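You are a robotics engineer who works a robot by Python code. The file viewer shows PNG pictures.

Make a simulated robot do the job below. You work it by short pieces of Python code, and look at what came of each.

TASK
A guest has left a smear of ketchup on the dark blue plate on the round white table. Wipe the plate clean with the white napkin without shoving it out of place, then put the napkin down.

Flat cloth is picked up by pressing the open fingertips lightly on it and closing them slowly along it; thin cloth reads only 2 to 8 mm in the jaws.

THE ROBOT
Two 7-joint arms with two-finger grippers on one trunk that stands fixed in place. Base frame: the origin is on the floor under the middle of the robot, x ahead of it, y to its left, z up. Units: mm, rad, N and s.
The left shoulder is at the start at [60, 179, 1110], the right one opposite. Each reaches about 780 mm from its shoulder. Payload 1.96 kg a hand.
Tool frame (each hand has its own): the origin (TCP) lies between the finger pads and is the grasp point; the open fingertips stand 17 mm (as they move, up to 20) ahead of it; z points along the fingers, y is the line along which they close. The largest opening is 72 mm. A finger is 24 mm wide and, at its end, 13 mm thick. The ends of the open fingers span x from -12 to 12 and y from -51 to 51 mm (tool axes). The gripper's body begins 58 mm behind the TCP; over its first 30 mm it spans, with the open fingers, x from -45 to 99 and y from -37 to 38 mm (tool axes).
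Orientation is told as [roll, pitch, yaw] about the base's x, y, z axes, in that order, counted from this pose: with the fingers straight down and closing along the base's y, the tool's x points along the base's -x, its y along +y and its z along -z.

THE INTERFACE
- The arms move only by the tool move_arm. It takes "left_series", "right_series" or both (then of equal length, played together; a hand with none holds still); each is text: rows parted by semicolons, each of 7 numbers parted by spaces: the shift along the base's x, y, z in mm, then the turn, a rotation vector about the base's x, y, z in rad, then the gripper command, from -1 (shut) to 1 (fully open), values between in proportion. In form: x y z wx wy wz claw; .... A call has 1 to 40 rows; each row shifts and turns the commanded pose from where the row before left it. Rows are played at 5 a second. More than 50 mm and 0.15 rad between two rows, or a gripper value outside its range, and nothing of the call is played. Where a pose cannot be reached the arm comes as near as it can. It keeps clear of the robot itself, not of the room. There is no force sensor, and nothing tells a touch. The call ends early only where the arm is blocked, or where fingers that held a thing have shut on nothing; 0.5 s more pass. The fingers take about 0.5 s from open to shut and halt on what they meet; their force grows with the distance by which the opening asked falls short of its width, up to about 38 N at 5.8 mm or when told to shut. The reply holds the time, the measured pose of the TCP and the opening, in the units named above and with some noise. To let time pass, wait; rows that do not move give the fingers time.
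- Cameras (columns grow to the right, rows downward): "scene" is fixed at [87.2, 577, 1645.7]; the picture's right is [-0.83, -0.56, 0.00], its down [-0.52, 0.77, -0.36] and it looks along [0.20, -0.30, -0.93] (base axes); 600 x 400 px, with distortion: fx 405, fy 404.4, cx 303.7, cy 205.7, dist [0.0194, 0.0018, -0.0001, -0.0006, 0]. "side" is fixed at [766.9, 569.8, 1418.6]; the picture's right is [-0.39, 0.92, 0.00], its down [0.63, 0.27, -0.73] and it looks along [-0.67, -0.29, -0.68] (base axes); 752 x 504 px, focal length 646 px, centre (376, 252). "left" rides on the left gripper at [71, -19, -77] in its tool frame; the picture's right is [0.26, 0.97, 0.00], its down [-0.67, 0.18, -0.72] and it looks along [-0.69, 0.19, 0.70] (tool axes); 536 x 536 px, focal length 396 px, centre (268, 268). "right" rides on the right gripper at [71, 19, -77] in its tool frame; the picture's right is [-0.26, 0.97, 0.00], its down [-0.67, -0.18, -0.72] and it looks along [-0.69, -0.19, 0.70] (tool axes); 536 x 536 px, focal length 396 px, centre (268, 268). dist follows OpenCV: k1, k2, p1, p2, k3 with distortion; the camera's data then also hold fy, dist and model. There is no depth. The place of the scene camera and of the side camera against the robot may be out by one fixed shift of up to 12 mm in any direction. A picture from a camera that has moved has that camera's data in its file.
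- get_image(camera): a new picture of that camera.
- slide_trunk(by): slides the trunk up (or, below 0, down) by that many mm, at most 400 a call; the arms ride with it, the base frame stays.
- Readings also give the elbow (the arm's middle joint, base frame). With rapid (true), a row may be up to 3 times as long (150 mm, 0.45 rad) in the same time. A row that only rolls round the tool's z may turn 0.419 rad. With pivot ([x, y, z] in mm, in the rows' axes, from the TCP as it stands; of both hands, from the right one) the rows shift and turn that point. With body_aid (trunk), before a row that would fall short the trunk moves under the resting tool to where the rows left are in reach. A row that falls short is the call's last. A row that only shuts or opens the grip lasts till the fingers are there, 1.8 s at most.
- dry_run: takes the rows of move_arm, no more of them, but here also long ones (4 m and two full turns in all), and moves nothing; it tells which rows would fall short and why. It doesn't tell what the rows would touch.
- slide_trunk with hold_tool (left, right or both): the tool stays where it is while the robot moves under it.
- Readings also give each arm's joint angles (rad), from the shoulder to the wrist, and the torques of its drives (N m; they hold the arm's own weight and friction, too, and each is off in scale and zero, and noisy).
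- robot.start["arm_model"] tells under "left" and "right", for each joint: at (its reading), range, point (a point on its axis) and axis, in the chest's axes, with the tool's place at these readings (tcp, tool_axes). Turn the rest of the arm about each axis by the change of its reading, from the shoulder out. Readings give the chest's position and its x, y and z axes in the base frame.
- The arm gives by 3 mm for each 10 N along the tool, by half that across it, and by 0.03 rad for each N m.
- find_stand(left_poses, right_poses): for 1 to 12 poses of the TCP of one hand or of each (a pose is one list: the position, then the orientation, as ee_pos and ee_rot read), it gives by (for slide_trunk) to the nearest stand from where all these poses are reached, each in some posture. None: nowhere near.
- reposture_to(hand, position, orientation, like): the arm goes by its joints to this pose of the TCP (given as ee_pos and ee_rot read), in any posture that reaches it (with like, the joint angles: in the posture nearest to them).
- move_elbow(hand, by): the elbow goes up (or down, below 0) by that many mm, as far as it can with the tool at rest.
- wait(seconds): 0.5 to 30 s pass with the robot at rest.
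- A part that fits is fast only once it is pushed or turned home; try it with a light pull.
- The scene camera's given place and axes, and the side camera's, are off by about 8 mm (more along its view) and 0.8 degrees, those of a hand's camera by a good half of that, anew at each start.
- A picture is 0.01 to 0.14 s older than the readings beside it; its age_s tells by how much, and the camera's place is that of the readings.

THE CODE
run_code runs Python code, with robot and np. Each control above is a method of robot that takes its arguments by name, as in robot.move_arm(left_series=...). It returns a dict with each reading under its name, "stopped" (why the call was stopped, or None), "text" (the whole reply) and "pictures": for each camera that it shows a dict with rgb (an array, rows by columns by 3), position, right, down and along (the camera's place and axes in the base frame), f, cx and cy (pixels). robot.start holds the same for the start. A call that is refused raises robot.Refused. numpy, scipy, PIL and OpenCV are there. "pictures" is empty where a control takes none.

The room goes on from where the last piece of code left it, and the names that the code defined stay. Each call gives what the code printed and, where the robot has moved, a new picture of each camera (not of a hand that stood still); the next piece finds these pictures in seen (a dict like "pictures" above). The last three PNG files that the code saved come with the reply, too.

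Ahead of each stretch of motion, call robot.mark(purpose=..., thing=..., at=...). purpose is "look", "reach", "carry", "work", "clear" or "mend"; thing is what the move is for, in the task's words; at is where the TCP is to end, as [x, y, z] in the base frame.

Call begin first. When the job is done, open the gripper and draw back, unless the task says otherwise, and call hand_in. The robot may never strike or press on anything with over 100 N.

Request:
begin()

```text
The code runs in /workdir/runs/start0.
time: 0.0
left_ee_pos: [286.2, 367.0, 994.2]
left_ee_rot: [-0.002, 0.002, 0.001]
left_gripper_width: 71.9
left_joint angles: [0.641, 0.038, -0.051, 2.309, 0.002, 0.796, -0.693]
left_joint torques: [-0.77, -7.74, -0.33, -4.99, 0.02, 0.08, -0.03]
left_elbow: [96.1, 208.2, 1381.7]
right_ee_pos: [398.2, 55.0, 994.7]
right_ee_rot: [-0.001, -0.001, 0.001]
right_gripper_width: 71.9
right_joint angles: [-0.581, 0.41, 0.028, 1.805, -0.016, 0.925, 0.616]
right_joint torques: [0.29, -16.47, 0.96, -7.93, -0.02, -0.08, 0.05]
right_elbow: [173.4, -98.6, 1345.0]
trunk travel left (down, up): [-655.0, 335.0]
chest position: [0.7, 1.2, 1110.8]
chest axes: [[1.0, -0.0002, -0.0011], [0.0002, 1.0, -0.0011], [0.0011, 0.0011, 1.0]]
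at 0 s; pictures: scene, right, left, side
```

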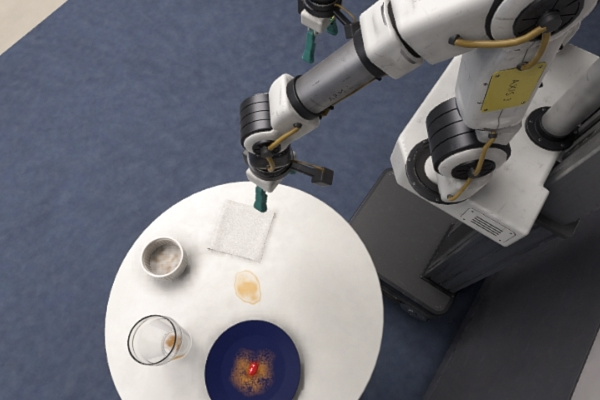

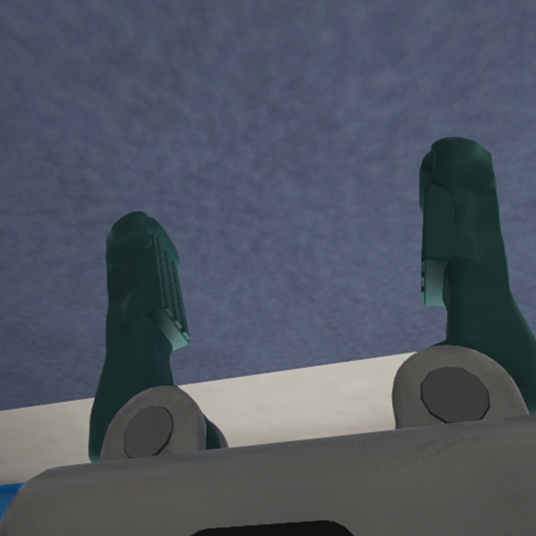

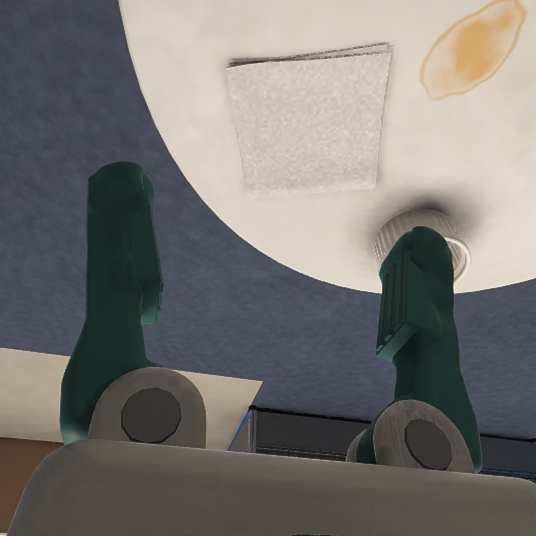

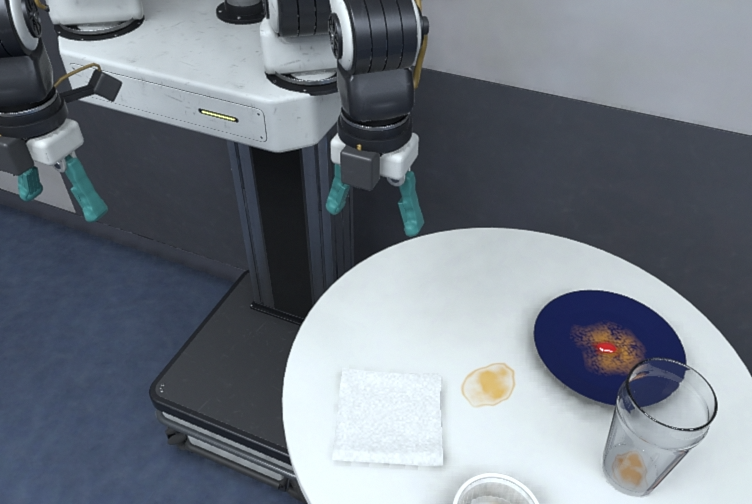

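```python
from PIL import Image
import cv2, json
S=robot.start
print(S.keys())
for k,p in S['pictures'].items():
    print(k,{a:(b if a!='rgb' else b.shape) for a,b in p.items()})
    Image.fromarray(p['rgb']).save(f'start_{k}.png')
print(S['arm_model'])
def crop(p,box,s,name):
    im=Image.fromarray(p['rgb'] if isinstance(p,dict) else p).crop(box)
    im=im.resize((int(im.width*s),int(im.height*s)),Image.BICUBIC); im.save(name)
crop(S['pictures']['scene'],(90,160,400,400),4,'a.png')
crop(S['pictures']['side'],(272,214,752,504),3,'b.png')
crop(S['pictures']['left'],(100,0,536,320),3,'c.png')
```

```text
dict_keys(['stopped', 'text', 'time', 'left_ee_pos', 'left_ee_rot', 'left_gripper_width', 'left_joint angles', 'left_joint torques', 'left_elbow', 'right_ee_pos', 'right_ee_rot', 'right_gripper_width', 'right_joint angles', 'right_joint torques', 'right_elbow', 'trunk travel left (down, up)', 'chest position', 'chest axes', 'pictures', 'arm_model'])
scene {'position': array([  87.2,  577. , 1645.7]), 'right': array([-0.8285, -0.56  ,  0.    ]), 'down': array([-0.5225,  0.7731, -0.3597]), 'along': array([ 0.2014, -0.298 , -0.9331]), 'f': 405.0, 'cx': 303.7, 'cy': 205.7, 'fy': 404.4, 'dist': array([ 0.0194,  0.0018, -0.0001, -0.0006,  0.    ]), 'model': 'radial', 'age_s': 0.048, 'rgb': (400, 600, 3)}
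right {'position': array([ 327.5,   75.8, 1073.5]), 'right': array([ 0.2614,  0.9653, -0.0018]), 'down': array([ 0.675 , -0.1814,  0.7152]), 'along': array([ 0.69  , -0.1881, -0.6989]), 'f': 395.8, 'cx': 268.0, 'cy': 268.0, 'age_s': 0.033, 'rgb': (536, 536, 3)}
left {'position': array([ 216.3,  345. , 1073.1]), 'right': array([-0.2629,  0.9649,  0.0012]), 'down': array([0.675 , 0.183 , 0.7147]), 'along': array([ 0.6894,  0.1886, -0.6994]), 'f': 395.8, 'cx': 268.0, 'cy': 268.0, 'age_s': 0.022, 'rgb': (536, 536, 3)}
side {'position': array([ 766.9,  569.8, 1418.6]), 'right': array([-0.3936,  0.9193,  0.    ]), 'down': array([ 0.6252,  0.2677, -0.7331]), 'along': array([-0.6739, -0.2886, -0.6801]), 'f': 646.4, 'cx': 376.0, 'cy': 252.0, 'age_s': 0.062, 'rgb': (504, 752, 3)}
{'left': {'at': [0.64071, 0.03805, -0.05009, 2.30872, 0.00262, 0.795, -0.6929], 'range': [[-2.25147, 2.25147], [-0.31416, 2.70526], [-2.56563, 2.56563], [0.03491, 2.56563], [-2.86234, 2.86234], [-2.00713, 0.95993], [-3.00197, 3.00197]], 'point': [[58.9, 177.4, -99.3], [58.7, 177.3, 0.7], [61.1, 179.1, 81.6], [93.3, 205.2, 269.1], [167.0, 266.3, 223.8], [284.1, 363.5, 74.9], [284.2, 363.6, 4.9]], 'axis': [[-0.0011, -0.0011, 1.0], [-0.5978, 0.8017, 0.0002], [-0.0293, -0.0216, -0.9993], [-0.6372, 0.7707, 0.002], [-0.5501, -0.4566, 0.6992], [-0.6385, 0.7696, 0.0002], [-0.001, -0.0011, 1.0]], 'slides': [False, False, False, False, False, False, False], 'tcp': [284.3, 363.7, -113.1], 'tool_axes': [[-1.0, 0.0002, -0.001], [0.0002, 1.0, 0.0011], [0.001, 0.0011, -1.0]]}, 'right': {'at': [-0.58067, 0.41015, 0.02827, 1.80537, -0.01571, 0.92572, 0.61575], 'range': [[-2.25147, 2.25147], [-0.31416, 2.70526], [-2.56563, 2.56563], [0.03491, 2.56563], [-2.86234, 2.86234], [-2.00713, 0.95993], [-3.00197, 3.00197]], 'point':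 [[58.9, -179.7, -99.7], [58.7, -179.8, 0.3], [85.7, -162.1, 74.6], [174.4, -102.8, 234.2], [257.1, -45.0, 201.8], [396.3, 53.4, 74.2], [396.4, 53.4, 4.2]], 'axis': [[0.0011, 0.0011, -1.0], [-0.5485, 0.8361, 0.0003], [0.3323, 0.2177, 0.9177], [-0.57, 0.8216, 0.0115], [0.6537, 0.4619, -0.5995], [-0.5777, 0.8162, -0.0011], [0.0025, 0.0004, -1.0]], 'slides': [False, False, False, False, False, False, False], 'tcp': [396.7, 53.4, -113.8], 'tool_axes': [[-1.0, -0.0001, -0.0025], [-0.0001, 1.0, 0.0004], [0.0025, 0.0004, -1.0]]}}
at 0 s; pictures: a.png, b.png, c.png
```

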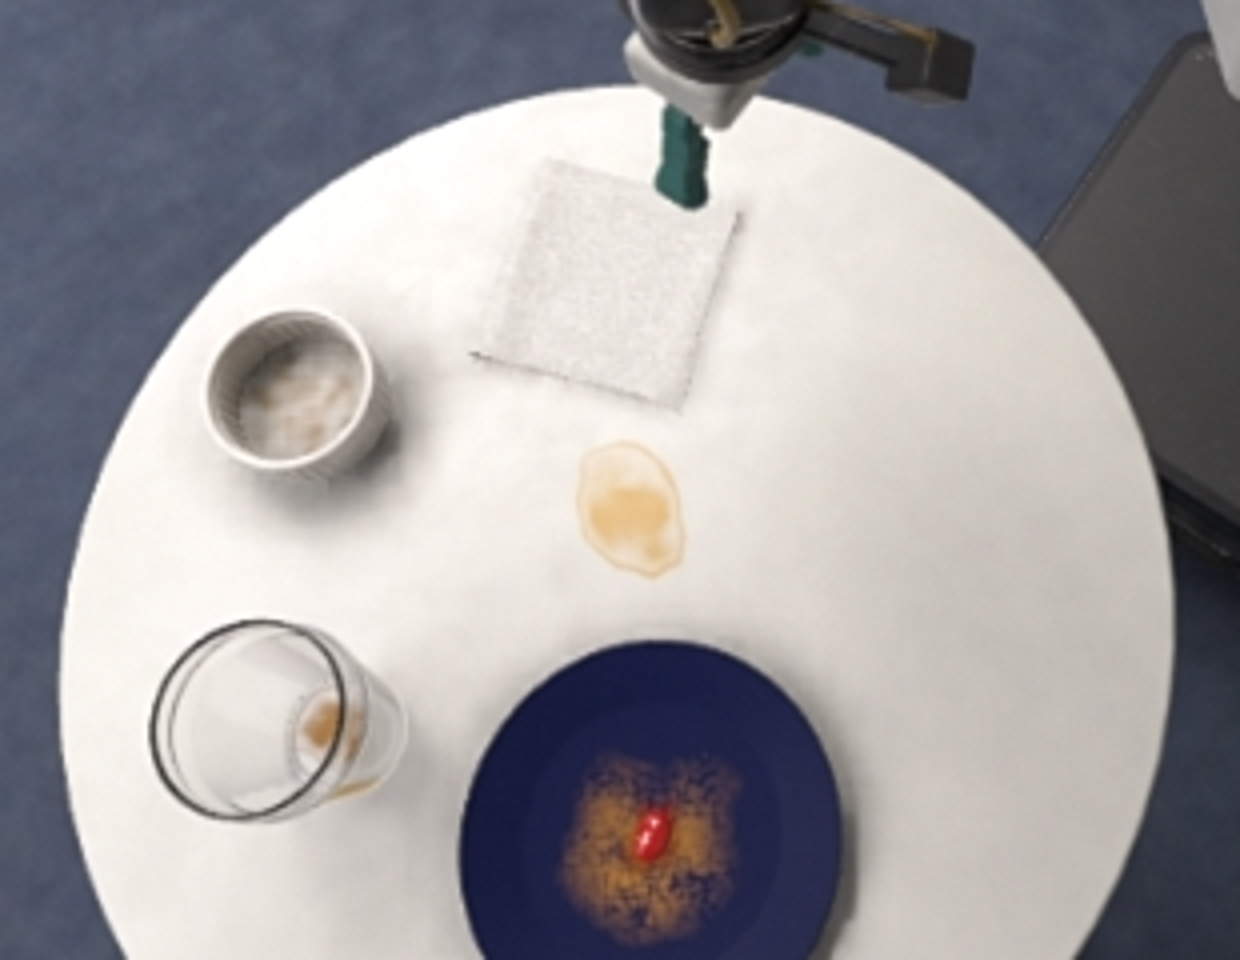

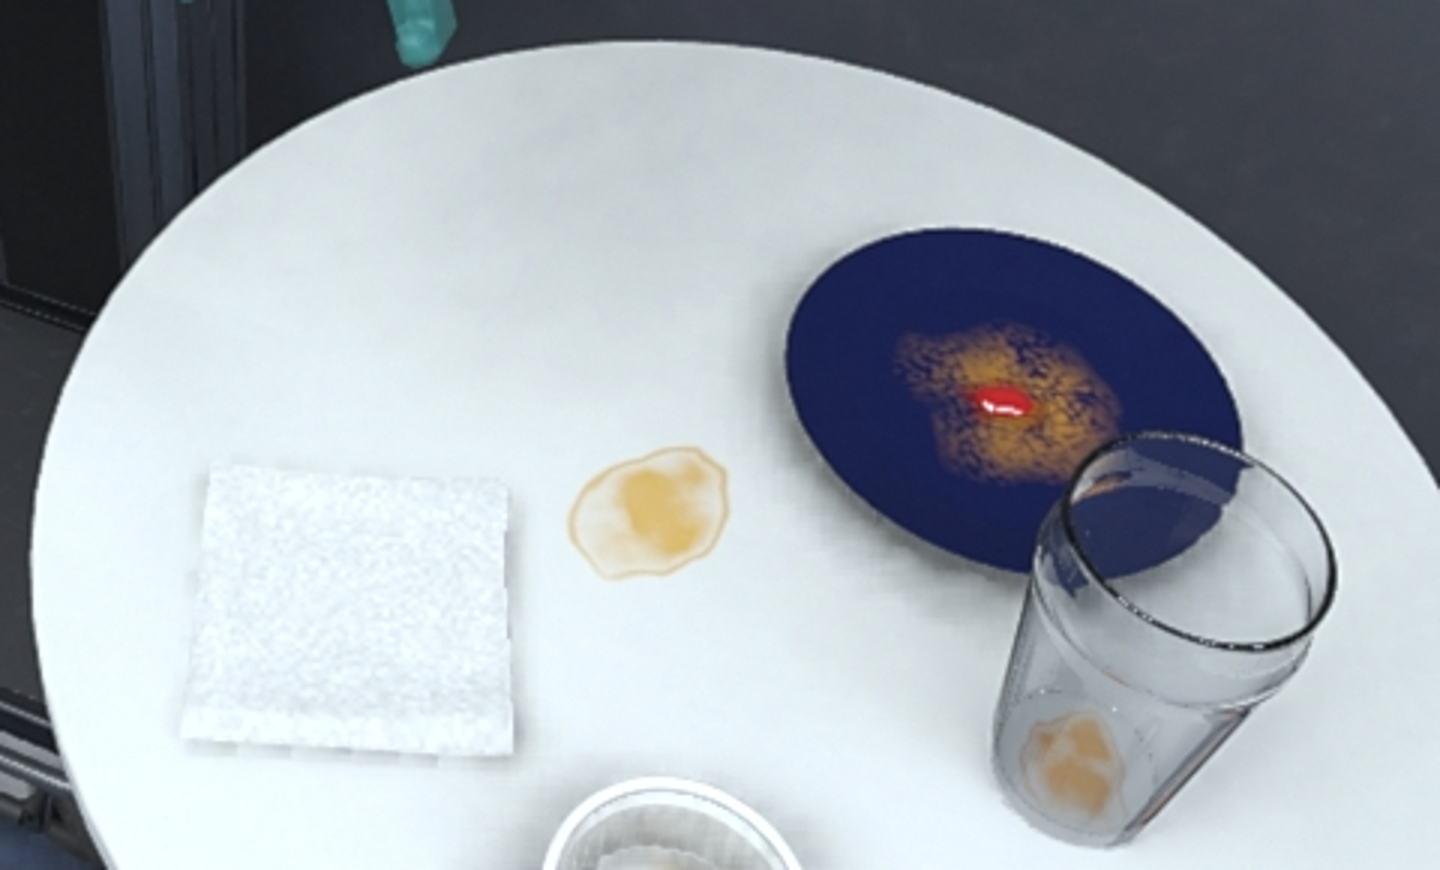

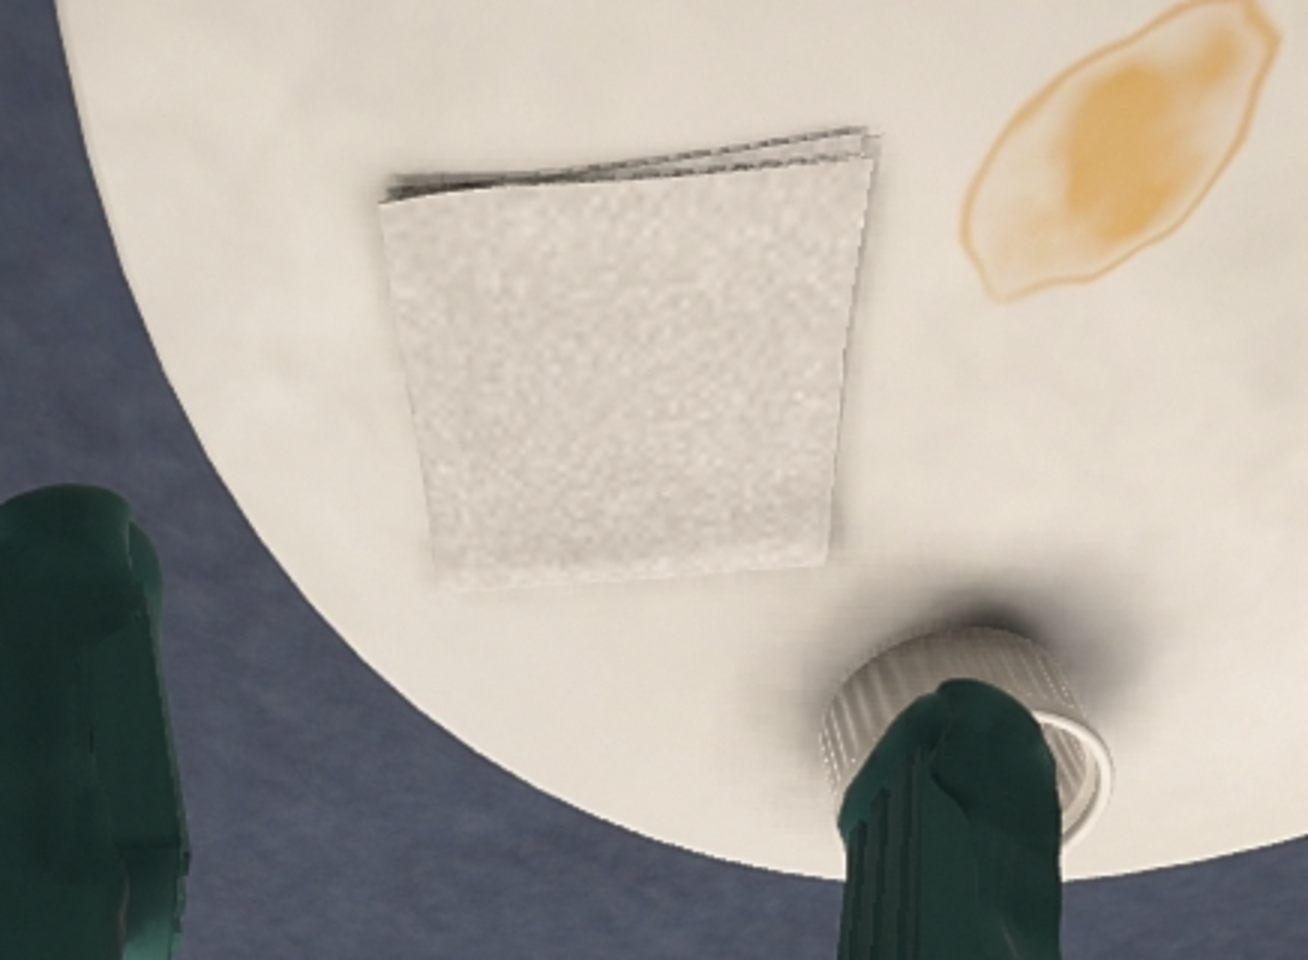

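```python
P0=S['pictures']
def K(p): return np.array([[p['f'],0,p['cx']],[0,p.get('fy',p['f']),p['cy']],[0,0,1.]])
def ray(p,uv):
    n=cv2.undistortPoints(np.array([[uv]],float),K(p),np.array(p.get('dist',np.zeros(5)),float))[0,0]
    d=n[0]*p['right']+n[1]*p['down']+p['along']
    return np.array(p['position'],float),d/np.linalg.norm(d)
def onz(p,uv,z):
    o,d=ray(p,uv); return o+d*(z-o[2])/d[2]
def proj(p,X):
    X=np.atleast_2d(X).astype(float)
    R=np.array([p['right'],p['down'],p['along']]); c=(X-p['position'])@R.T
    uv,_=cv2.projectPoints(c,np.zeros(3),np.zeros(3),K(p),np.array(p.get('dist',np.zeros(5)),float))
    return uv[:,0]
def tri(obs):
    A=np.zeros((3,3));b=np.zeros(3);rs=[]
    for p,uv in obs:
        o,d=ray(p,uv);M=np.eye(3)-np.outer(d,d);A+=M;b+=M@o;rs.append((o,M))
    X=np.linalg.solve(A,b)
    return X,[round(float(np.linalg.norm(M@(X-o))),1) for o,M in rs]
np.set_printoptions(precision=3,suppress=True,linewidth=150)
a=lambda u,v:(90+u/4-.5,160+v/4-.5)
b=lambda u,v:(272+u/3-.5,214+v/3-.5)
c=lambda u,v:(100+u/3-.5,v/3-.5)
feat={'n1':dict(scene=a(742,212),side=b(212,466),left=c(382,203)),
'n2':dict(scene=a(683,408),side=b(507,482),left=c(872,158)),
'n3':dict(scene=a(472,355),side=b(513,755),left=c(826,565)),
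'n4':dict(scene=a(550,158),side=b(183,738),left=c(437,592)),
'st':dict(scene=a(630,512),side=b(660,512),left=c(1125,150)),
'st2':dict(scene=a(657,550),side=b(690,468),left=c(1215,50)),
'ket':dict(scene=a(652,835),side=b(1002,402))}
for k,f in feat.items():
    print(k,tri([(P0[n],uv) for n,uv in f.items()]), tri([(P0[n],uv) for n,uv in f.items() if n!='left']))
```

```text
n1 (array([326.933, 341.321, 757.592]), [4.0, 5.9, 2.4]) (array([326.284, 339.484, 755.288]), [4.8, 4.8])
n2 (array([285.589, 455.588, 757.493]), [2.9, 4.0, 1.4]) (array([285.096, 454.66 , 755.451]), [3.3, 3.3])
n3 (array([400.218, 497.99 , 755.35 ]), [2.5, 4.4, 3.3]) (array([401.681, 496.917, 756.   ]), [3.1, 3.1])
n4 (array([441.239, 380.391, 753.876]), [1.3, 3.0, 3.2]) (array([441.271, 378.163, 751.201]), [1.2, 1.2])
st (array([272.175, 517.559, 753.268]), [4.1, 3.6, 3.3]) (array([274.628, 517.487, 755.618]), [3.3, 3.3])
st2 (array([247.517, 524.208, 755.229]), [5.4, 4.5, 2.9]) (array([249.825, 524.48 , 757.892]), [4.6, 4.6])
ket (array([166.119, 639.292, 762.177]), [5.1, 5.1]) (array([166.119, 639.292, 762.177]), [5.1, 5.1])
at 0 s; pictures: none, as the robot has not moved
```

```python
def avg(cam,n=8):
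    ims=[];p=None
    for i in range(n):
        r=robot.get_image(camera=cam);p=r['pictures'][cam];ims.append(p['rgb'].astype(float))
    p=dict(p);p['rgb']=np.clip(np.mean(ims,0)+.5,0,255).astype(np.uint8);p['fl']=np.mean(ims,0);return p
A0={k:avg(k) for k in ['scene','side','left']}
for k in A0: print(k,A0[k]['position'],A0[k]['along'])
def gam(p,g): return (255*(p['fl']/255)**g).clip(0,255).astype(np.uint8)
crop(gam(A0['scene'],.5),(195,310,315,400),9,'a.png')
crop(gam(A0['side'],.5),(520,275,730,425),6,'b.png')
crop(gam(A0['side'],3),(315,350,465,480),7,'c.png')
r=robot.get_image(camera='left');print(r['text'])
```

```text
scene [  87.2  577.  1645.7] [ 0.201 -0.298 -0.933]
side [ 766.9  569.8 1418.6] [-0.674 -0.289 -0.68 ]
left [ 216.3  345.  1073.1] [ 0.689  0.189 -0.699]
taken
at 0 s; pictures: a.png, b.png, c.png
```

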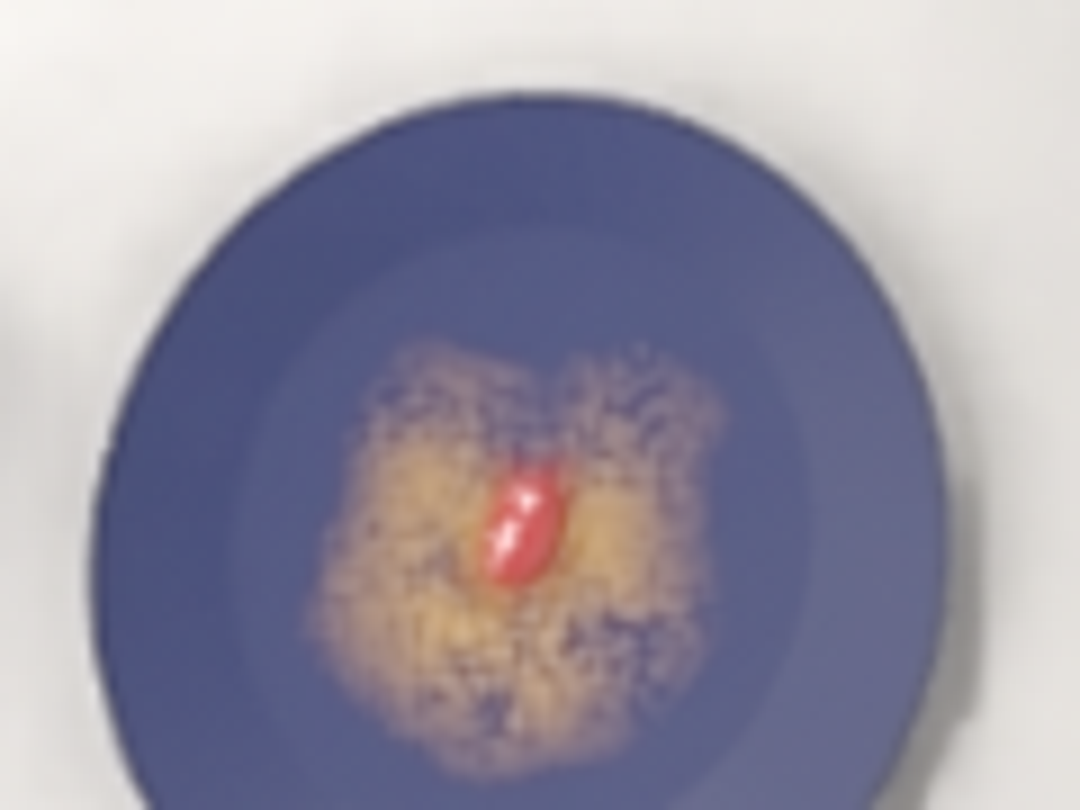

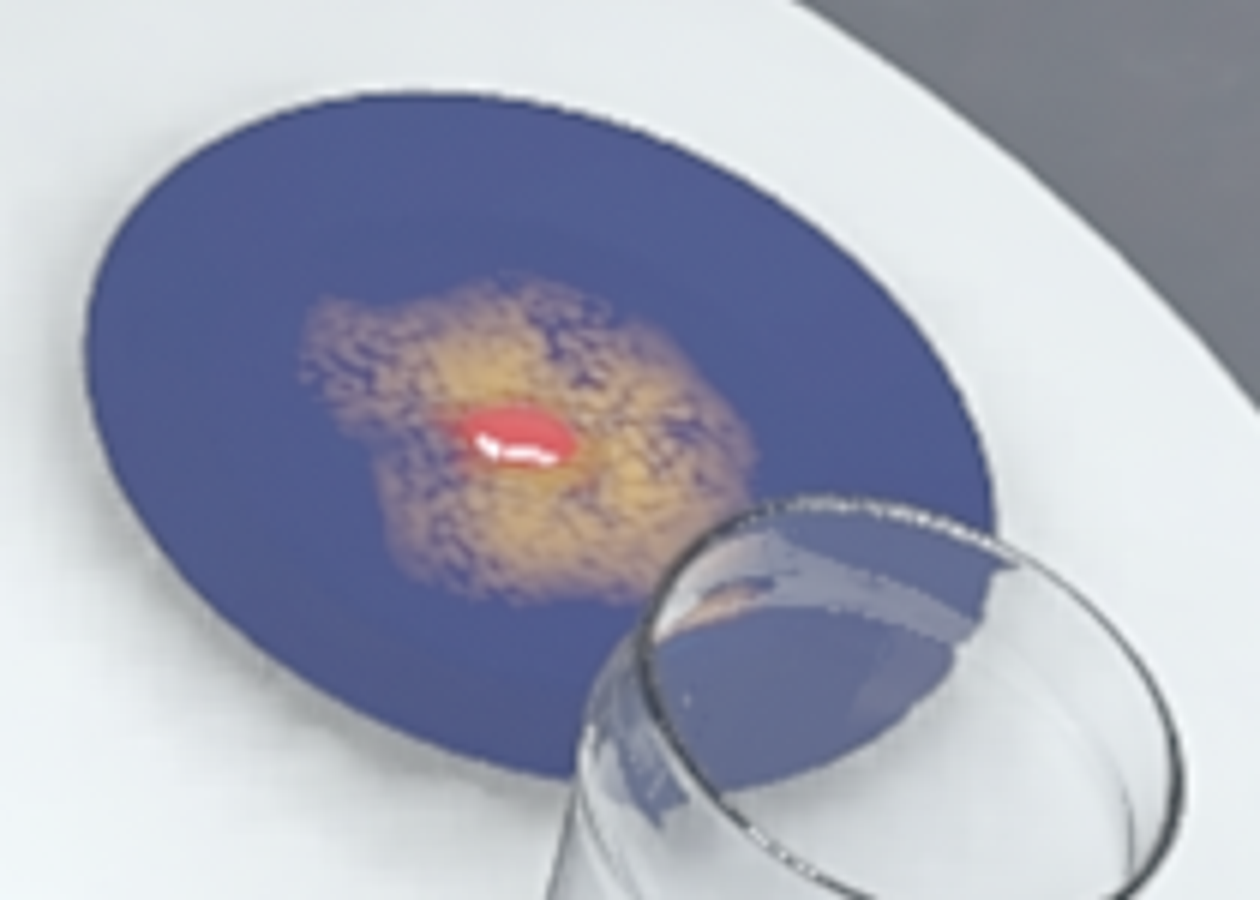

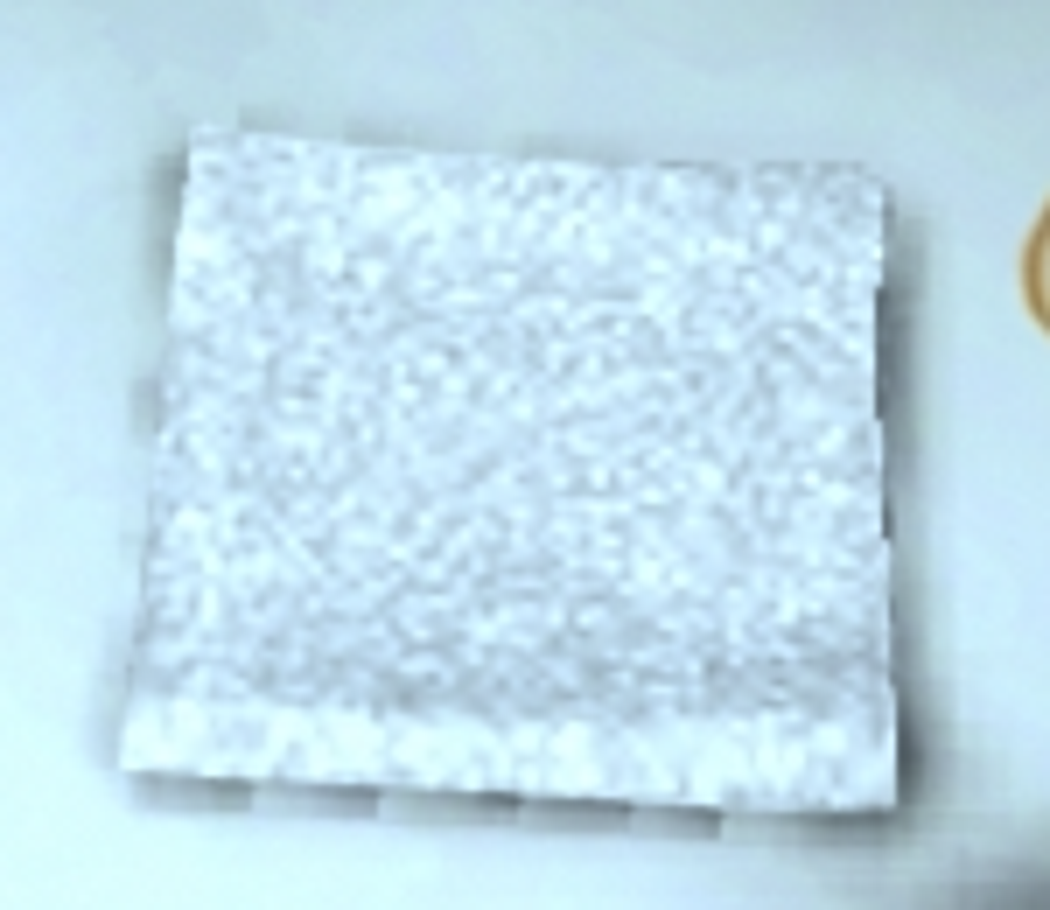

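```python
from scipy.optimize import least_squares
from scipy.spatial.transform import Rotation as Ro
from scipy.ndimage import map_coordinates, gaussian_filter
def edge_pts(p,cen,r,z,w=10,n=120,sign=-1,thr=12,ch=None):
    g=p['fl'].mean(2) if ch is None else p['fl'][...,ch]
    g=(g/255)**2.2*255
    out=[]
    for t in np.linspace(0,2*np.pi,n,endpoint=False):
        e=np.array([np.cos(t),np.sin(t),0]);X=np.array([*cen,z])+r*e
        if (X-p['position'])@p['along']<30: continue
        u=proj(p,X)[0];tg=proj(p,X+np.array([-e[1],e[0],0]))[0]-u;nn=np.array([tg[1],-tg[0]]);nn/=np.linalg.norm(nn)
        if nn@(proj(p,X+e)[0]-u)<0: nn=-nn
        s=np.arange(-w,w+.01,.25);q=u+s[:,None]*nn
        if q.min()<1 or q[:,0].max()>g.shape[1]-2 or q[:,1].max()>g.shape[0]-2: continue
        v=map_coordinates(g,[q[:,1],q[:,0]],order=1);d=sign*gaussian_filter(v,2.5,order=1)*4
        i=d.argmax()
        if d[i]>thr and 2<i<len(s)-3: out.append(q[i])
    return np.array(out)
def fitc(X):
    f=lambda v:np.hypot(X[:,0]-v[0],X[:,1]-v[1])-v[2]
    A=np.c_[2*X[:,:2],np.ones(len(X))];s=np.linalg.lstsq(A,(X[:,:2]**2).sum(1),rcond=None)[0]
    r=least_squares(f,[s[0],s[1],np.sqrt(s[2]+s[0]**2+s[1]**2)],loss='cauchy');return r.x,f(r.x)
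tab={};pl={}
man={'scene':[a(60,700),a(300,190),a(600,85),a(1040,245),a(1172,620),a(1080,955)],'side':[b(33,550),b(90,325),b(650,40),b(1200,230),b(1435,490)],'left':[c(57,10),c(210,455),c(540,800),c(840,880),c(1300,842)]}
for k in man:
    cc,_=fitc(np.array([onz(A0[k],u,750) for u in man[k]]))
    e=edge_pts(A0[k],cc[:2],cc[2],750,w=5,n=240);cc,res=fitc(np.array([onz(A0[k],u,750) for u in e]));tab[k]=e[abs(res)<2.5];print(k,cc,len(e),len(tab[k]),res[abs(res)<2.5].std())
man={'scene':[a(460,850),a(660,640),a(840,830),a(520,708)],'side':[b(787,360),b(960,228),b(1240,430),b(900,525)]}
for k in man:
    cc,_=fitc(np.array([onz(A0[k],u,770) for u in man[k]]))
    e=edge_pts(A0[k],cc[:2],cc[2],770,w=4,n=90);cc,res=fitc(np.array([onz(A0[k],u,770) for u in e]));pl[k]=e[abs(res)<1.3];print(k,cc,len(e),len(pl[k]))
def adj(p,v):
    q=dict(p);R=Ro.from_rotvec(v[3:6]).as_matrix();q['position']=p['position']+v[:3]
    for n in ['right','down','along']: q[n]=R@p[n]
    return q
names=['scene','side','left'];fk=list(feat)
X0=np.array([tri([(P0[n],uv) for n,uv in feat[k].items()])[0] for k in fk])
def resid(v):
    cams={n:adj(A0[n],v[6*i:6*i+6]) for i,n in enumerate(names)}
    T=v[18:22];PL=v[22:26];sh=v[26:29];X=v[29:].reshape(-1,3);r=[]
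    r+=list((v[0:3]-sh)/5)+list((v[6:9]-sh)/5)+list(sh/5)+list(v[12:15]/2.7)+list(v[3:6]/.008)+list(v[9:12]/.008)+list(v[15:18]/.0045)
    for k in tab:
        Y=np.array([onz(cams[k],u,T[3]) for u in tab[k][::3]]);r+=list((np.hypot(Y[:,0]-T[0],Y[:,1]-T[1])-T[2])/.8)
    for k in pl:
        Y=np.array([onz(cams[k],u,PL[3]) for u in pl[k][::3]]);r+=list((np.hypot(Y[:,0]-PL[0],Y[:,1]-PL[1])-PL[2])/.8)
    for k,x in zip(fk,X):
        for n,uv in feat[k].items(): r+=list((proj(cams[n],x)[0]-uv)/(1.5 if k.startswith('st') else .8))
        if k.startswith('st'): r.append((x[2]-T[3])/.3)
    return np.array(r)
v0=np.r_[np.zeros(18),220,600,300,750,166,639,100,770,0,0,0,X0.ravel()]
sol=least_squares(resid,v0,loss='soft_l1',x_scale='jac');v=sol.x;sd=np.sqrt(np.diag(np.linalg.inv(sol.jac.T@sol.jac)))
print(v[:18].reshape(3,6));print('table',v[18:22],sd[18:22],'plate',v[22:26],sd[22:26]);print(dict(zip(fk,v[29:].reshape(-1,3))),sol.cost)
CAL={n:v[6*i:6*i+6] for i,n in enumerate(names)}
C0={n:adj(A0[n],CAL[n]) for n in names}
print('glass top',tri([(C0['scene'],a(247,720)),(C0['side'],b(1200,540))]),'glass bottom',onz(C0['side'],b(1075,775),752))
print('cup top',tri([(C0['scene'],a(290,390)),(C0['side'],b(675,890))]))
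```

```text
scene [255.469 553.992 296.552] 168 161 0.3107446650769442
side [252.095 542.694 293.929] 140 137 0.4621053253079397
left [250.913 549.26  291.739] 67 67 0.2892062727018843
Traceback (most recent call last):
  File "code4", line 32, in <module>
    e=edge_pts(A0[k],cc[:2],cc[2],770,w=4,n=90);cc,res=fitc(np.array([onz(A0[k],u,770) for u in e]));pl[k]=e[abs(res)<1.3];print(k,cc,len(e),len(pl[k]))
                                                       ~~~~^^^^^^^^^^^^^^^^^^^^^^^^^^^^^^^^^^^^^^^^^
  File "code4", line 22, in fitc
    A=np.c_[2*X[:,:2],np.ones(len(X))];s=np.linalg.lstsq(A,(X[:,:2]**2).sum(1),rcond=None)[0]
              ~^^^^^^
IndexError: too many indices for array: array is 1-dimensional, but 2 were indexed
at 0 s; pictures: none, as the robot has not moved
```

```python
for k in man:
    cc,_=fitc(np.array([onz(A0[k],u,770) for u in man[k]]))
    e=edge_pts(A0[k],cc[:2],cc[2],770,w=4,n=90,sign=1);cc,res=fitc(np.array([onz(A0[k],u,770) for u in e]));pl[k]=e[abs(res)<1.3];print(k,cc,len(e),len(pl[k]))
def adj(p,v):
    q=dict(p);R=Ro.from_rotvec(v[3:6]).as_matrix();q['position']=p['position']+v[:3]
    for n in ['right','down','along']: q[n]=R@p[n]
    return q
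names=['scene','side','left'];fk=list(feat)
X0=np.array([tri([(P0[n],uv) for n,uv in feat[k].items()])[0] for k in fk])
def resid(v):
    cams={n:adj(A0[n],v[6*i:6*i+6]) for i,n in enumerate(names)}
    T=v[18:22];PL=v[22:26];sh=v[26:29];X=v[29:].reshape(-1,3);r=[]
    r+=list((v[0:3]-sh)/5)+list((v[6:9]-sh)/5)+list(sh/5)+list(v[12:15]/2.7)+list(v[3:6]/.008)+list(v[9:12]/.008)+list(v[15:18]/.0045)
    for k in tab:
        Y=np.array([onz(cams[k],u,T[3]) for u in tab[k][::3]]);r+=list((np.hypot(Y[:,0]-T[0],Y[:,1]-T[1])-T[2])/.8)
    for k in pl:
        Y=np.array([onz(cams[k],u,PL[3]) for u in pl[k][::3]]);r+=list((np.hypot(Y[:,0]-PL[0],Y[:,1]-PL[1])-PL[2])/.8)
    for k,x in zip(fk,X):
        for n,uv in feat[k].items(): r+=list((proj(cams[n],x)[0]-uv)/(1.5 if k.startswith('st') else .8))
        if k.startswith('st'): r.append((x[2]-T[3])/.3)
    return np.array(r)
v0=np.r_[np.zeros(18),252,548,294,750,166,639,100,770,0,0,0,X0.ravel()]
sol=least_squares(resid,v0,loss='soft_l1',x_scale='jac');v=sol.x;sd=np.sqrt(np.diag(np.linalg.inv(sol.jac.T@sol.jac)))
print(v[:18].reshape(3,6));print('table',v[18:22],sd[18:22],'plate',v[22:26],sd[22:26]);print(dict(zip(fk,v[29:].reshape(-1,3))),sol.cost)
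CAL={n:v[6*i:6*i+6] for i,n in enumerate(names)}
C0={n:adj(A0[n],CAL[n]) for n in names}
print('glass top',tri([(C0['scene'],a(247,720)),(C0['side'],b(1200,540))]),'glass bottom',onz(C0['side'],b(1075,775),752))
print('cup top',tri([(C0['scene'],a(290,390)),(C0['side'],b(675,890))]))
```

```text
scene [165.148 645.052  95.896] 51 51
side [164.553 635.131  94.632] 89 82
[[ 0.127  3.247 -6.383 -0.008  0.     0.017]
 [ 1.629  1.502 -1.156  0.01  -0.001  0.002]
 [-0.168 -0.445  0.621  0.001 -0.006 -0.003]]
table [255.439 552.269 295.297 747.213] [3.411 3.279 2.688 4.749] plate [164.302 642.335  95.197 766.076] [3.688 3.66  0.857 4.549]
{'n1': array([330.626, 343.108, 754.547]), 'n2': array([288.778, 458.364, 754.173]), 'n3': array([402.822, 501.504, 752.123]), 'n4': array([445.719, 383.996, 751.162]), 'st': array([272.484, 521.166, 747.224]), 'st2': array([247.711, 527.919, 747.255]), 'ket': array([165.065, 641.595, 757.141])} 20.007144578337385
glass top (array([324.53 , 694.517, 897.199]), [1.0, 1.0]) glass bottom [327.715 694.093 752.   ]
cup top (array([452.316, 572.871, 797.392]), [2.7, 2.7])
at 0 s; pictures: none, as the robot has not moved
```

```python
cmd=dict(p=np.array([286.2,367.,994.2]),yaw=0.,g=1.)
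LOG=[]
def rows_of(pts):
    p=cmd['p'].copy();y=cmd['yaw'];out=[]
    for q in pts:
        d=np.array(q[:3])-p;out.append(f"{d[0]:.3f} {d[1]:.3f} {d[2]:.3f} 0 0 {q[3]-y:.5f} {q[4]:.4f}");p=np.array(q[:3],float);y=q[3]
    return '; '.join(out)
def show(r):
    print('t',r['time'],'stop',r['stopped'],'cmd',cmd['p'],'pos',r['left_ee_pos'],'rot',r['left_ee_rot'],'w',r['left_gripper_width'],'tq',r['left_joint torques'],'chest',r['chest position'])
def play(pts,quiet=False):
    r=robot.move_arm(left_series=rows_of(pts));q=pts[-1]
    cmd.update(p=np.array(q[:3],float),yaw=q[3],g=q[4]);LOG.append((cmd['p'].copy(),r))
    if not quiet: show(r)
    if r['stopped']: print(r['text'])
    return r
def ease(n): t=np.arange(1,n+1)/n;return t*t*(3-2*t)
def line(p,yaw=None,g=None,n=5,e=True):
    s=np.r_[cmd['p'],cmd['yaw'],cmd['g']];t=np.r_[p,cmd['yaw'] if yaw is None else yaw,cmd['g'] if g is None else g]
    return [s+(t-s)*u for u in (ease(n) if e else np.arange(1,n+1)/n)]
d=robot.dry_run(left_series=rows_of([[368,422,830,.35,1],[368,422,765,.35,1],[368,422,860,.35,-1],[164,642,860,.35,-1],[164,642,775,.35,-1],[164,700,775,.35,-1],[110,642,775,1.35,-1]]))
print(d['text'])
robot.mark(purpose='reach',thing='white napkin',at=[369,422.5,815])
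r=play(line([369,422.5,815],.35,1,n=8))
print(r['text'])
```

```text
every row is in reach
t 2.8 stop None cmd [369.  422.5 815. ] pos [367.9, 419.5, 817.3] rot [0.004, 0.004, 0.349] w 71.9 tq [-0.55, -13.26, -0.69, -3.77, 0.0, 0.16, -0.03] chest [1.2, 1.4, 1110.8]
time: 2.8
left_ee_pos: [367.9, 419.5, 817.3]
left_ee_rot: [0.004, 0.004, 0.349]
left_gripper_width: 71.9
left_joint angles: [0.593, 0.81, -0.077, 1.873, 0.117, 0.464, -0.401]
left_joint torques: [-0.55, -13.26, -0.69, -3.77, 0.0, 0.16, -0.03]
left_elbow: [240.2, 303.6, 1271.3]
right_ee_pos: [398.2, 55.8, 996.0]
right_ee_rot: [-0.003, 0.001, 0.001]
right_gripper_width: 71.9
right_joint angles: [-0.581, 0.407, 0.028, 1.81, -0.016, 0.927, 0.616]
right_joint torques: [0.13, -16.69, 0.82, -7.98, 0.0, -0.08, 0.06]
right_elbow: [175.4, -105.0, 1346.8]
left joints allow a turn about the tool's z of: [3.491, -4.189]
trunk travel left (down, up): [-655.0, 335.0]
chest position: [1.2, 1.4, 1110.8]
chest axes: [[1.0, 0.0, -0.0016], [0.0, 1.0, -0.0013], [0.0016, 0.0013, 1.0]]
at 3 s; pictures: scene, left, side
```

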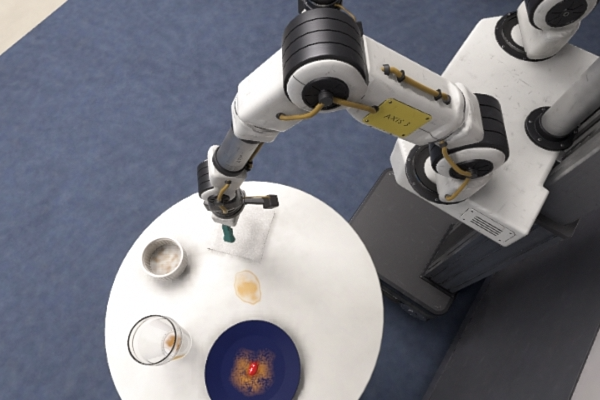

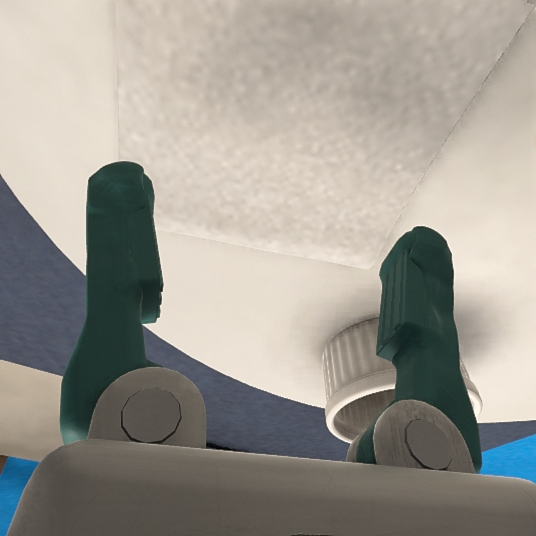

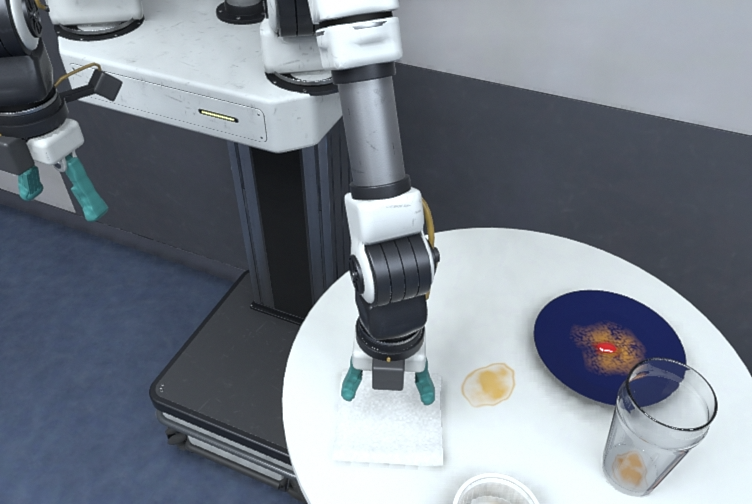

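```python
A1={k:avg(k) for k in ['scene','side','left']}
print(A1['left']['position'],seen['left']['position'])
def stretch(p,lo,hi): return ((p['fl']-lo)/(hi-lo)*255).clip(0,255).astype(np.uint8)
crop(stretch(A1['left'],150,240),(0,0,536,330),2.5,'a.png')
crop(A1['side'],(320,340,470,480),7,'b.png')
crop(A0['side'],(300,140,450,260),7,'c.png')
print(proj(A1['left'],v[29:].reshape(-1,3)[:4]))
e=edge_pts(A1['left'],(255,552),295,747,w=10,n=500,thr=20);cc,res=fitc(np.array([onz(A1['left'],u,747) for u in e]));print(cc,len(e),res)
```

```text
[308.8 376.4 894.4] [308.8 376.4 894.4]
[[ 103.509 -143.909]
 [ 524.995    8.644]
 [ 359.722  272.604]
 [ 110.165  223.078]]
[252.227 551.91  292.723] 79 [  0.328   0.277   0.225  -0.194  -0.25   -0.306  -0.363   0.347  -0.09    0.641   0.594  -0.252  -0.306  -0.361  13.664  -1.002  -9.355 -12.789
   0.178   0.142   0.106   0.07   -0.51   -0.     -0.035   0.481  -0.655  -0.138   0.384   0.352  -0.238   0.217   0.02   -0.037  -0.096  -0.155
  -0.061   0.037  -0.019   0.249   0.03   -0.195  -0.084  -0.142  -0.024  -0.082  -0.141   0.033   0.214   0.401  -0.139   0.049  -0.258  -0.064
  -0.122   0.081   0.291   0.238  -0.089  -0.147  -0.206   0.304   0.251  -0.095  -0.153   0.088   0.033  -0.023  -0.08   -0.137   0.125   0.07
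   0.343  -0.04    0.24   -0.153  -0.21    0.08    0.026]
at 3 s; pictures: a.png, b.png, c.png
```

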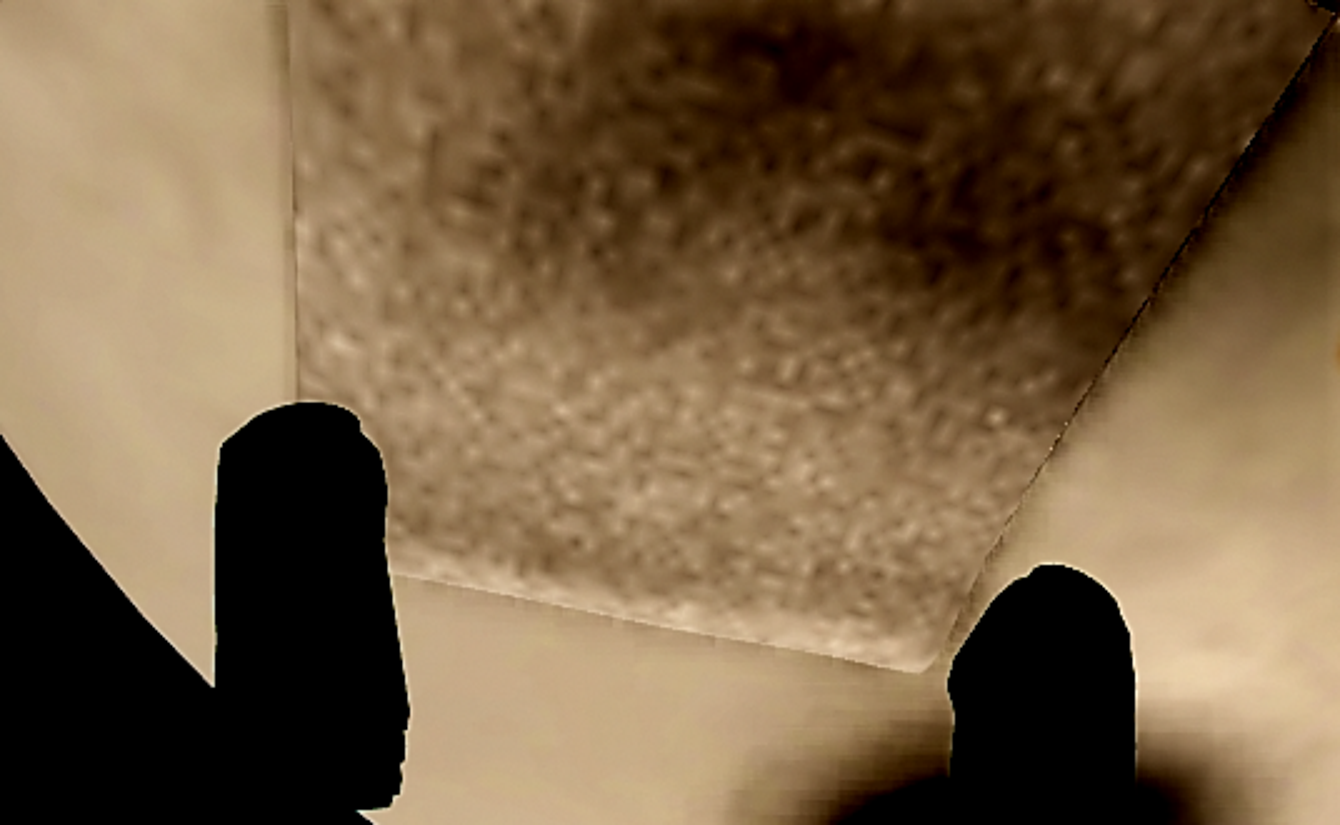

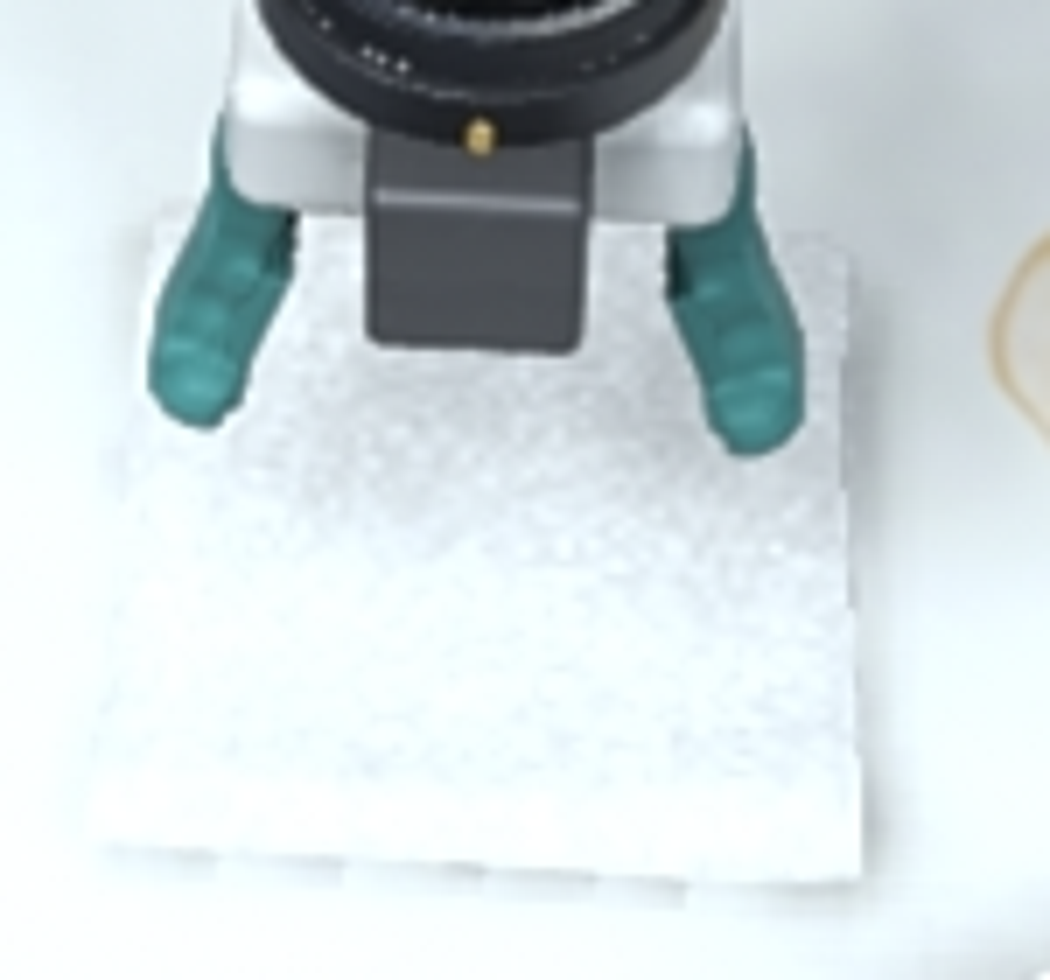

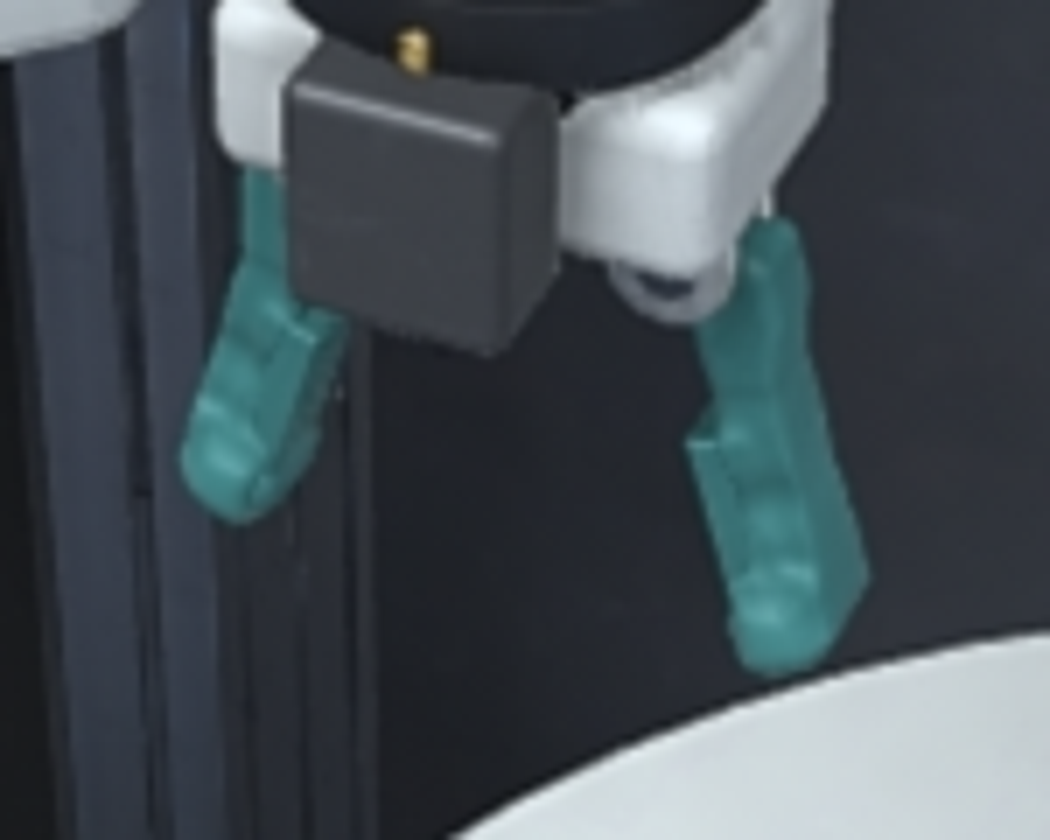

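```python
tab['left1']=e[abs(res)<1]
def adjl(p,v):
    B=np.array([p['right'],p['down'],p['along']]).T
    return adj(p,np.r_[B@v[:3],B@v[3:6]])
feat['n3']['left1']=(925/2.5-.5,671/2.5-.5);feat['n2']['left1']=(1334/2.5-.5,12/2.5-.5)
def toolR(rot): return Ro.from_euler('xyz',rot).as_matrix()@np.diag([-1,1,-1.])
poses=[(np.array(S['left_ee_pos']),toolR(S['left_ee_rot'])),(np.array(r['left_ee_pos']),toolR(r['left_ee_rot']))]
sym=[[(300+293/7-.5,140+90/7-.5),(300+500/7-.5,140+137/7-.5)],[(320+373/7-.5,340+197/7-.5),(320+583/7-.5,340+206/7-.5)]]
def resid2(w):
    cams={'scene':adj(A0['scene'],w[0:6]),'side':adj(A0['side'],w[6:12]),'left':adjl(A0['left'],w[12:18]),'left1':adjl(A1['left'],w[12:18]+w[29:35])}
    T=w[18:22];PL=w[22:26];sh=w[26:29];X=w[38:].reshape(-1,3);r=[]
    r+=list((w[0:3]-sh)/5)+list((w[6:9]-sh)/5)+list(sh/5)+list(w[12:15]/2.7)+list(w[3:6]/.008)+list(w[9:12]/.008)+list(w[15:18]/.0045)+list(w[29:32]/.5)+list(w[32:35]/.002)
    for k in tab:
        Y=np.array([onz(cams[k],u,T[3]) for u in tab[k][::3]]);r+=list((np.hypot(Y[:,0]-T[0],Y[:,1]-T[1])-T[2])/.8)
    for k in pl:
        Y=np.array([onz(cams[k],u,PL[3]) for u in pl[k][::3]]);r+=list((np.hypot(Y[:,0]-PL[0],Y[:,1]-PL[1])-PL[2])/.8)
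    for k,x in zip(fk,X):
        for n,uv in feat[k].items(): r+=list((proj(cams[n],x)[0]-uv)/(1.5 if k.startswith('st') or n=='left1' else .8))
        if k.startswith('st'): r.append((x[2]-T[3])/.3)
    for (pp,R),uvs in zip(poses,sym):
        for s,uv in zip([-1,1],uvs): r+=list((proj(cams['side'],pp+R@(w[35:38]*[1,s,1]))[0]-uv)/1.2)
    return np.array(r)
w0=np.r_[v[:12],np.zeros(6),v[18:29],np.zeros(6),-45,15,-100,v[29:]]
sol=least_squares(resid2,w0,loss='soft_l1',x_scale='jac');w=sol.x;sd=np.sqrt(np.diag(np.linalg.inv(sol.jac.T@sol.jac)))
print(w[:18].reshape(3,6),w[29:38]);print('table',w[18:22],sd[18:22],'plate',w[22:26],sd[22:26]);XX=w[38:].reshape(-1,3);print(XX,XX[:4].mean(0),sol.cost)
CAL={n:w[6*i:6*i+6] for i,n in enumerate(names)}
def cal(p,n): return adjl(p,CAL[n]) if n=='left' else adj(p,CAL[n])
# arm model -> jacobian for a rough force estimate
AM=S['arm_model']['left']
def fkin(r):
    q=np.array(r['left_joint angles'])-AM['at'];pts=np.array(AM['point'],float);ax=np.array(AM['axis'],float);t=np.array(AM['tcp'],float)
    for i in range(7):
        R=Ro.from_rotvec(ax[i]*q[i]).as_matrix();pts[i+1:]=(pts[i+1:]-pts[i])@R.T+pts[i];ax[i+1:]=ax[i+1:]@R.T;t=R@(t-pts[i])+pts[i]
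    J=np.array([np.cross(ax[i],t-pts[i]) for i in range(7)])/1000
    return np.array(r['chest position'])+t@np.array(r['chest axes']),J
print(fkin(r))
```

```text
[[-3.379  2.129 -5.973 -0.009  0.001  0.019]
 [-2.381  0.742 -1.258  0.009 -0.001  0.003]
 [-1.367 -1.323 -3.302 -0.002 -0.001  0.002]] [ -0.271  -0.065  -0.065   0.001  -0.001  -0.001 -45.42   14.4   -93.097]
table [250.944 550.448 295.307 747.292] [2.146 1.543 1.371 3.937] plate [159.693 640.49   95.239 766.024] [2.311 1.628 0.473 3.927]
[[326.791 341.523 754.902]
 [285.105 456.847 754.217]
 [398.281 500.221 752.089]
 [441.695 382.537 751.252]
 [268.476 519.645 747.311]
 [243.717 526.457 747.337]
 [160.473 639.75  757.099]] [362.968 420.282 753.115] 24.78613679653676
(array([366.278, 417.929, 819.281]), array([[-0.239,  0.306,  0.   ],
       [-0.241, -0.163, -0.388],
       [ 0.283, -0.386, -0.02 ],
       [-0.367, -0.265, -0.17 ],
       [ 0.057, -0.062, -0.   ],
       [-0.137, -0.128, -0.   ],
       [ 0.   , -0.   , -0.   ]]))
at 3 s; pictures: none, as the robot has not moved
```

```python
robot.mark(purpose='reach',thing='white napkin',at=[367,421.5,767])
r=play(line([368,424,768],n=5))
ra=r
```

```text
t 4.1 stop None cmd [368. 424. 768.] pos [366.6, 422.6, 769.6] rot [0.004, 0.004, 0.349] w 71.9 tq [-0.36, -14.11, -0.59, -3.17, -0.03, 0.05, -0.05] chest [2.6, 2.1, 1109.5]
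at 4 s; pictures: scene, left, side
```

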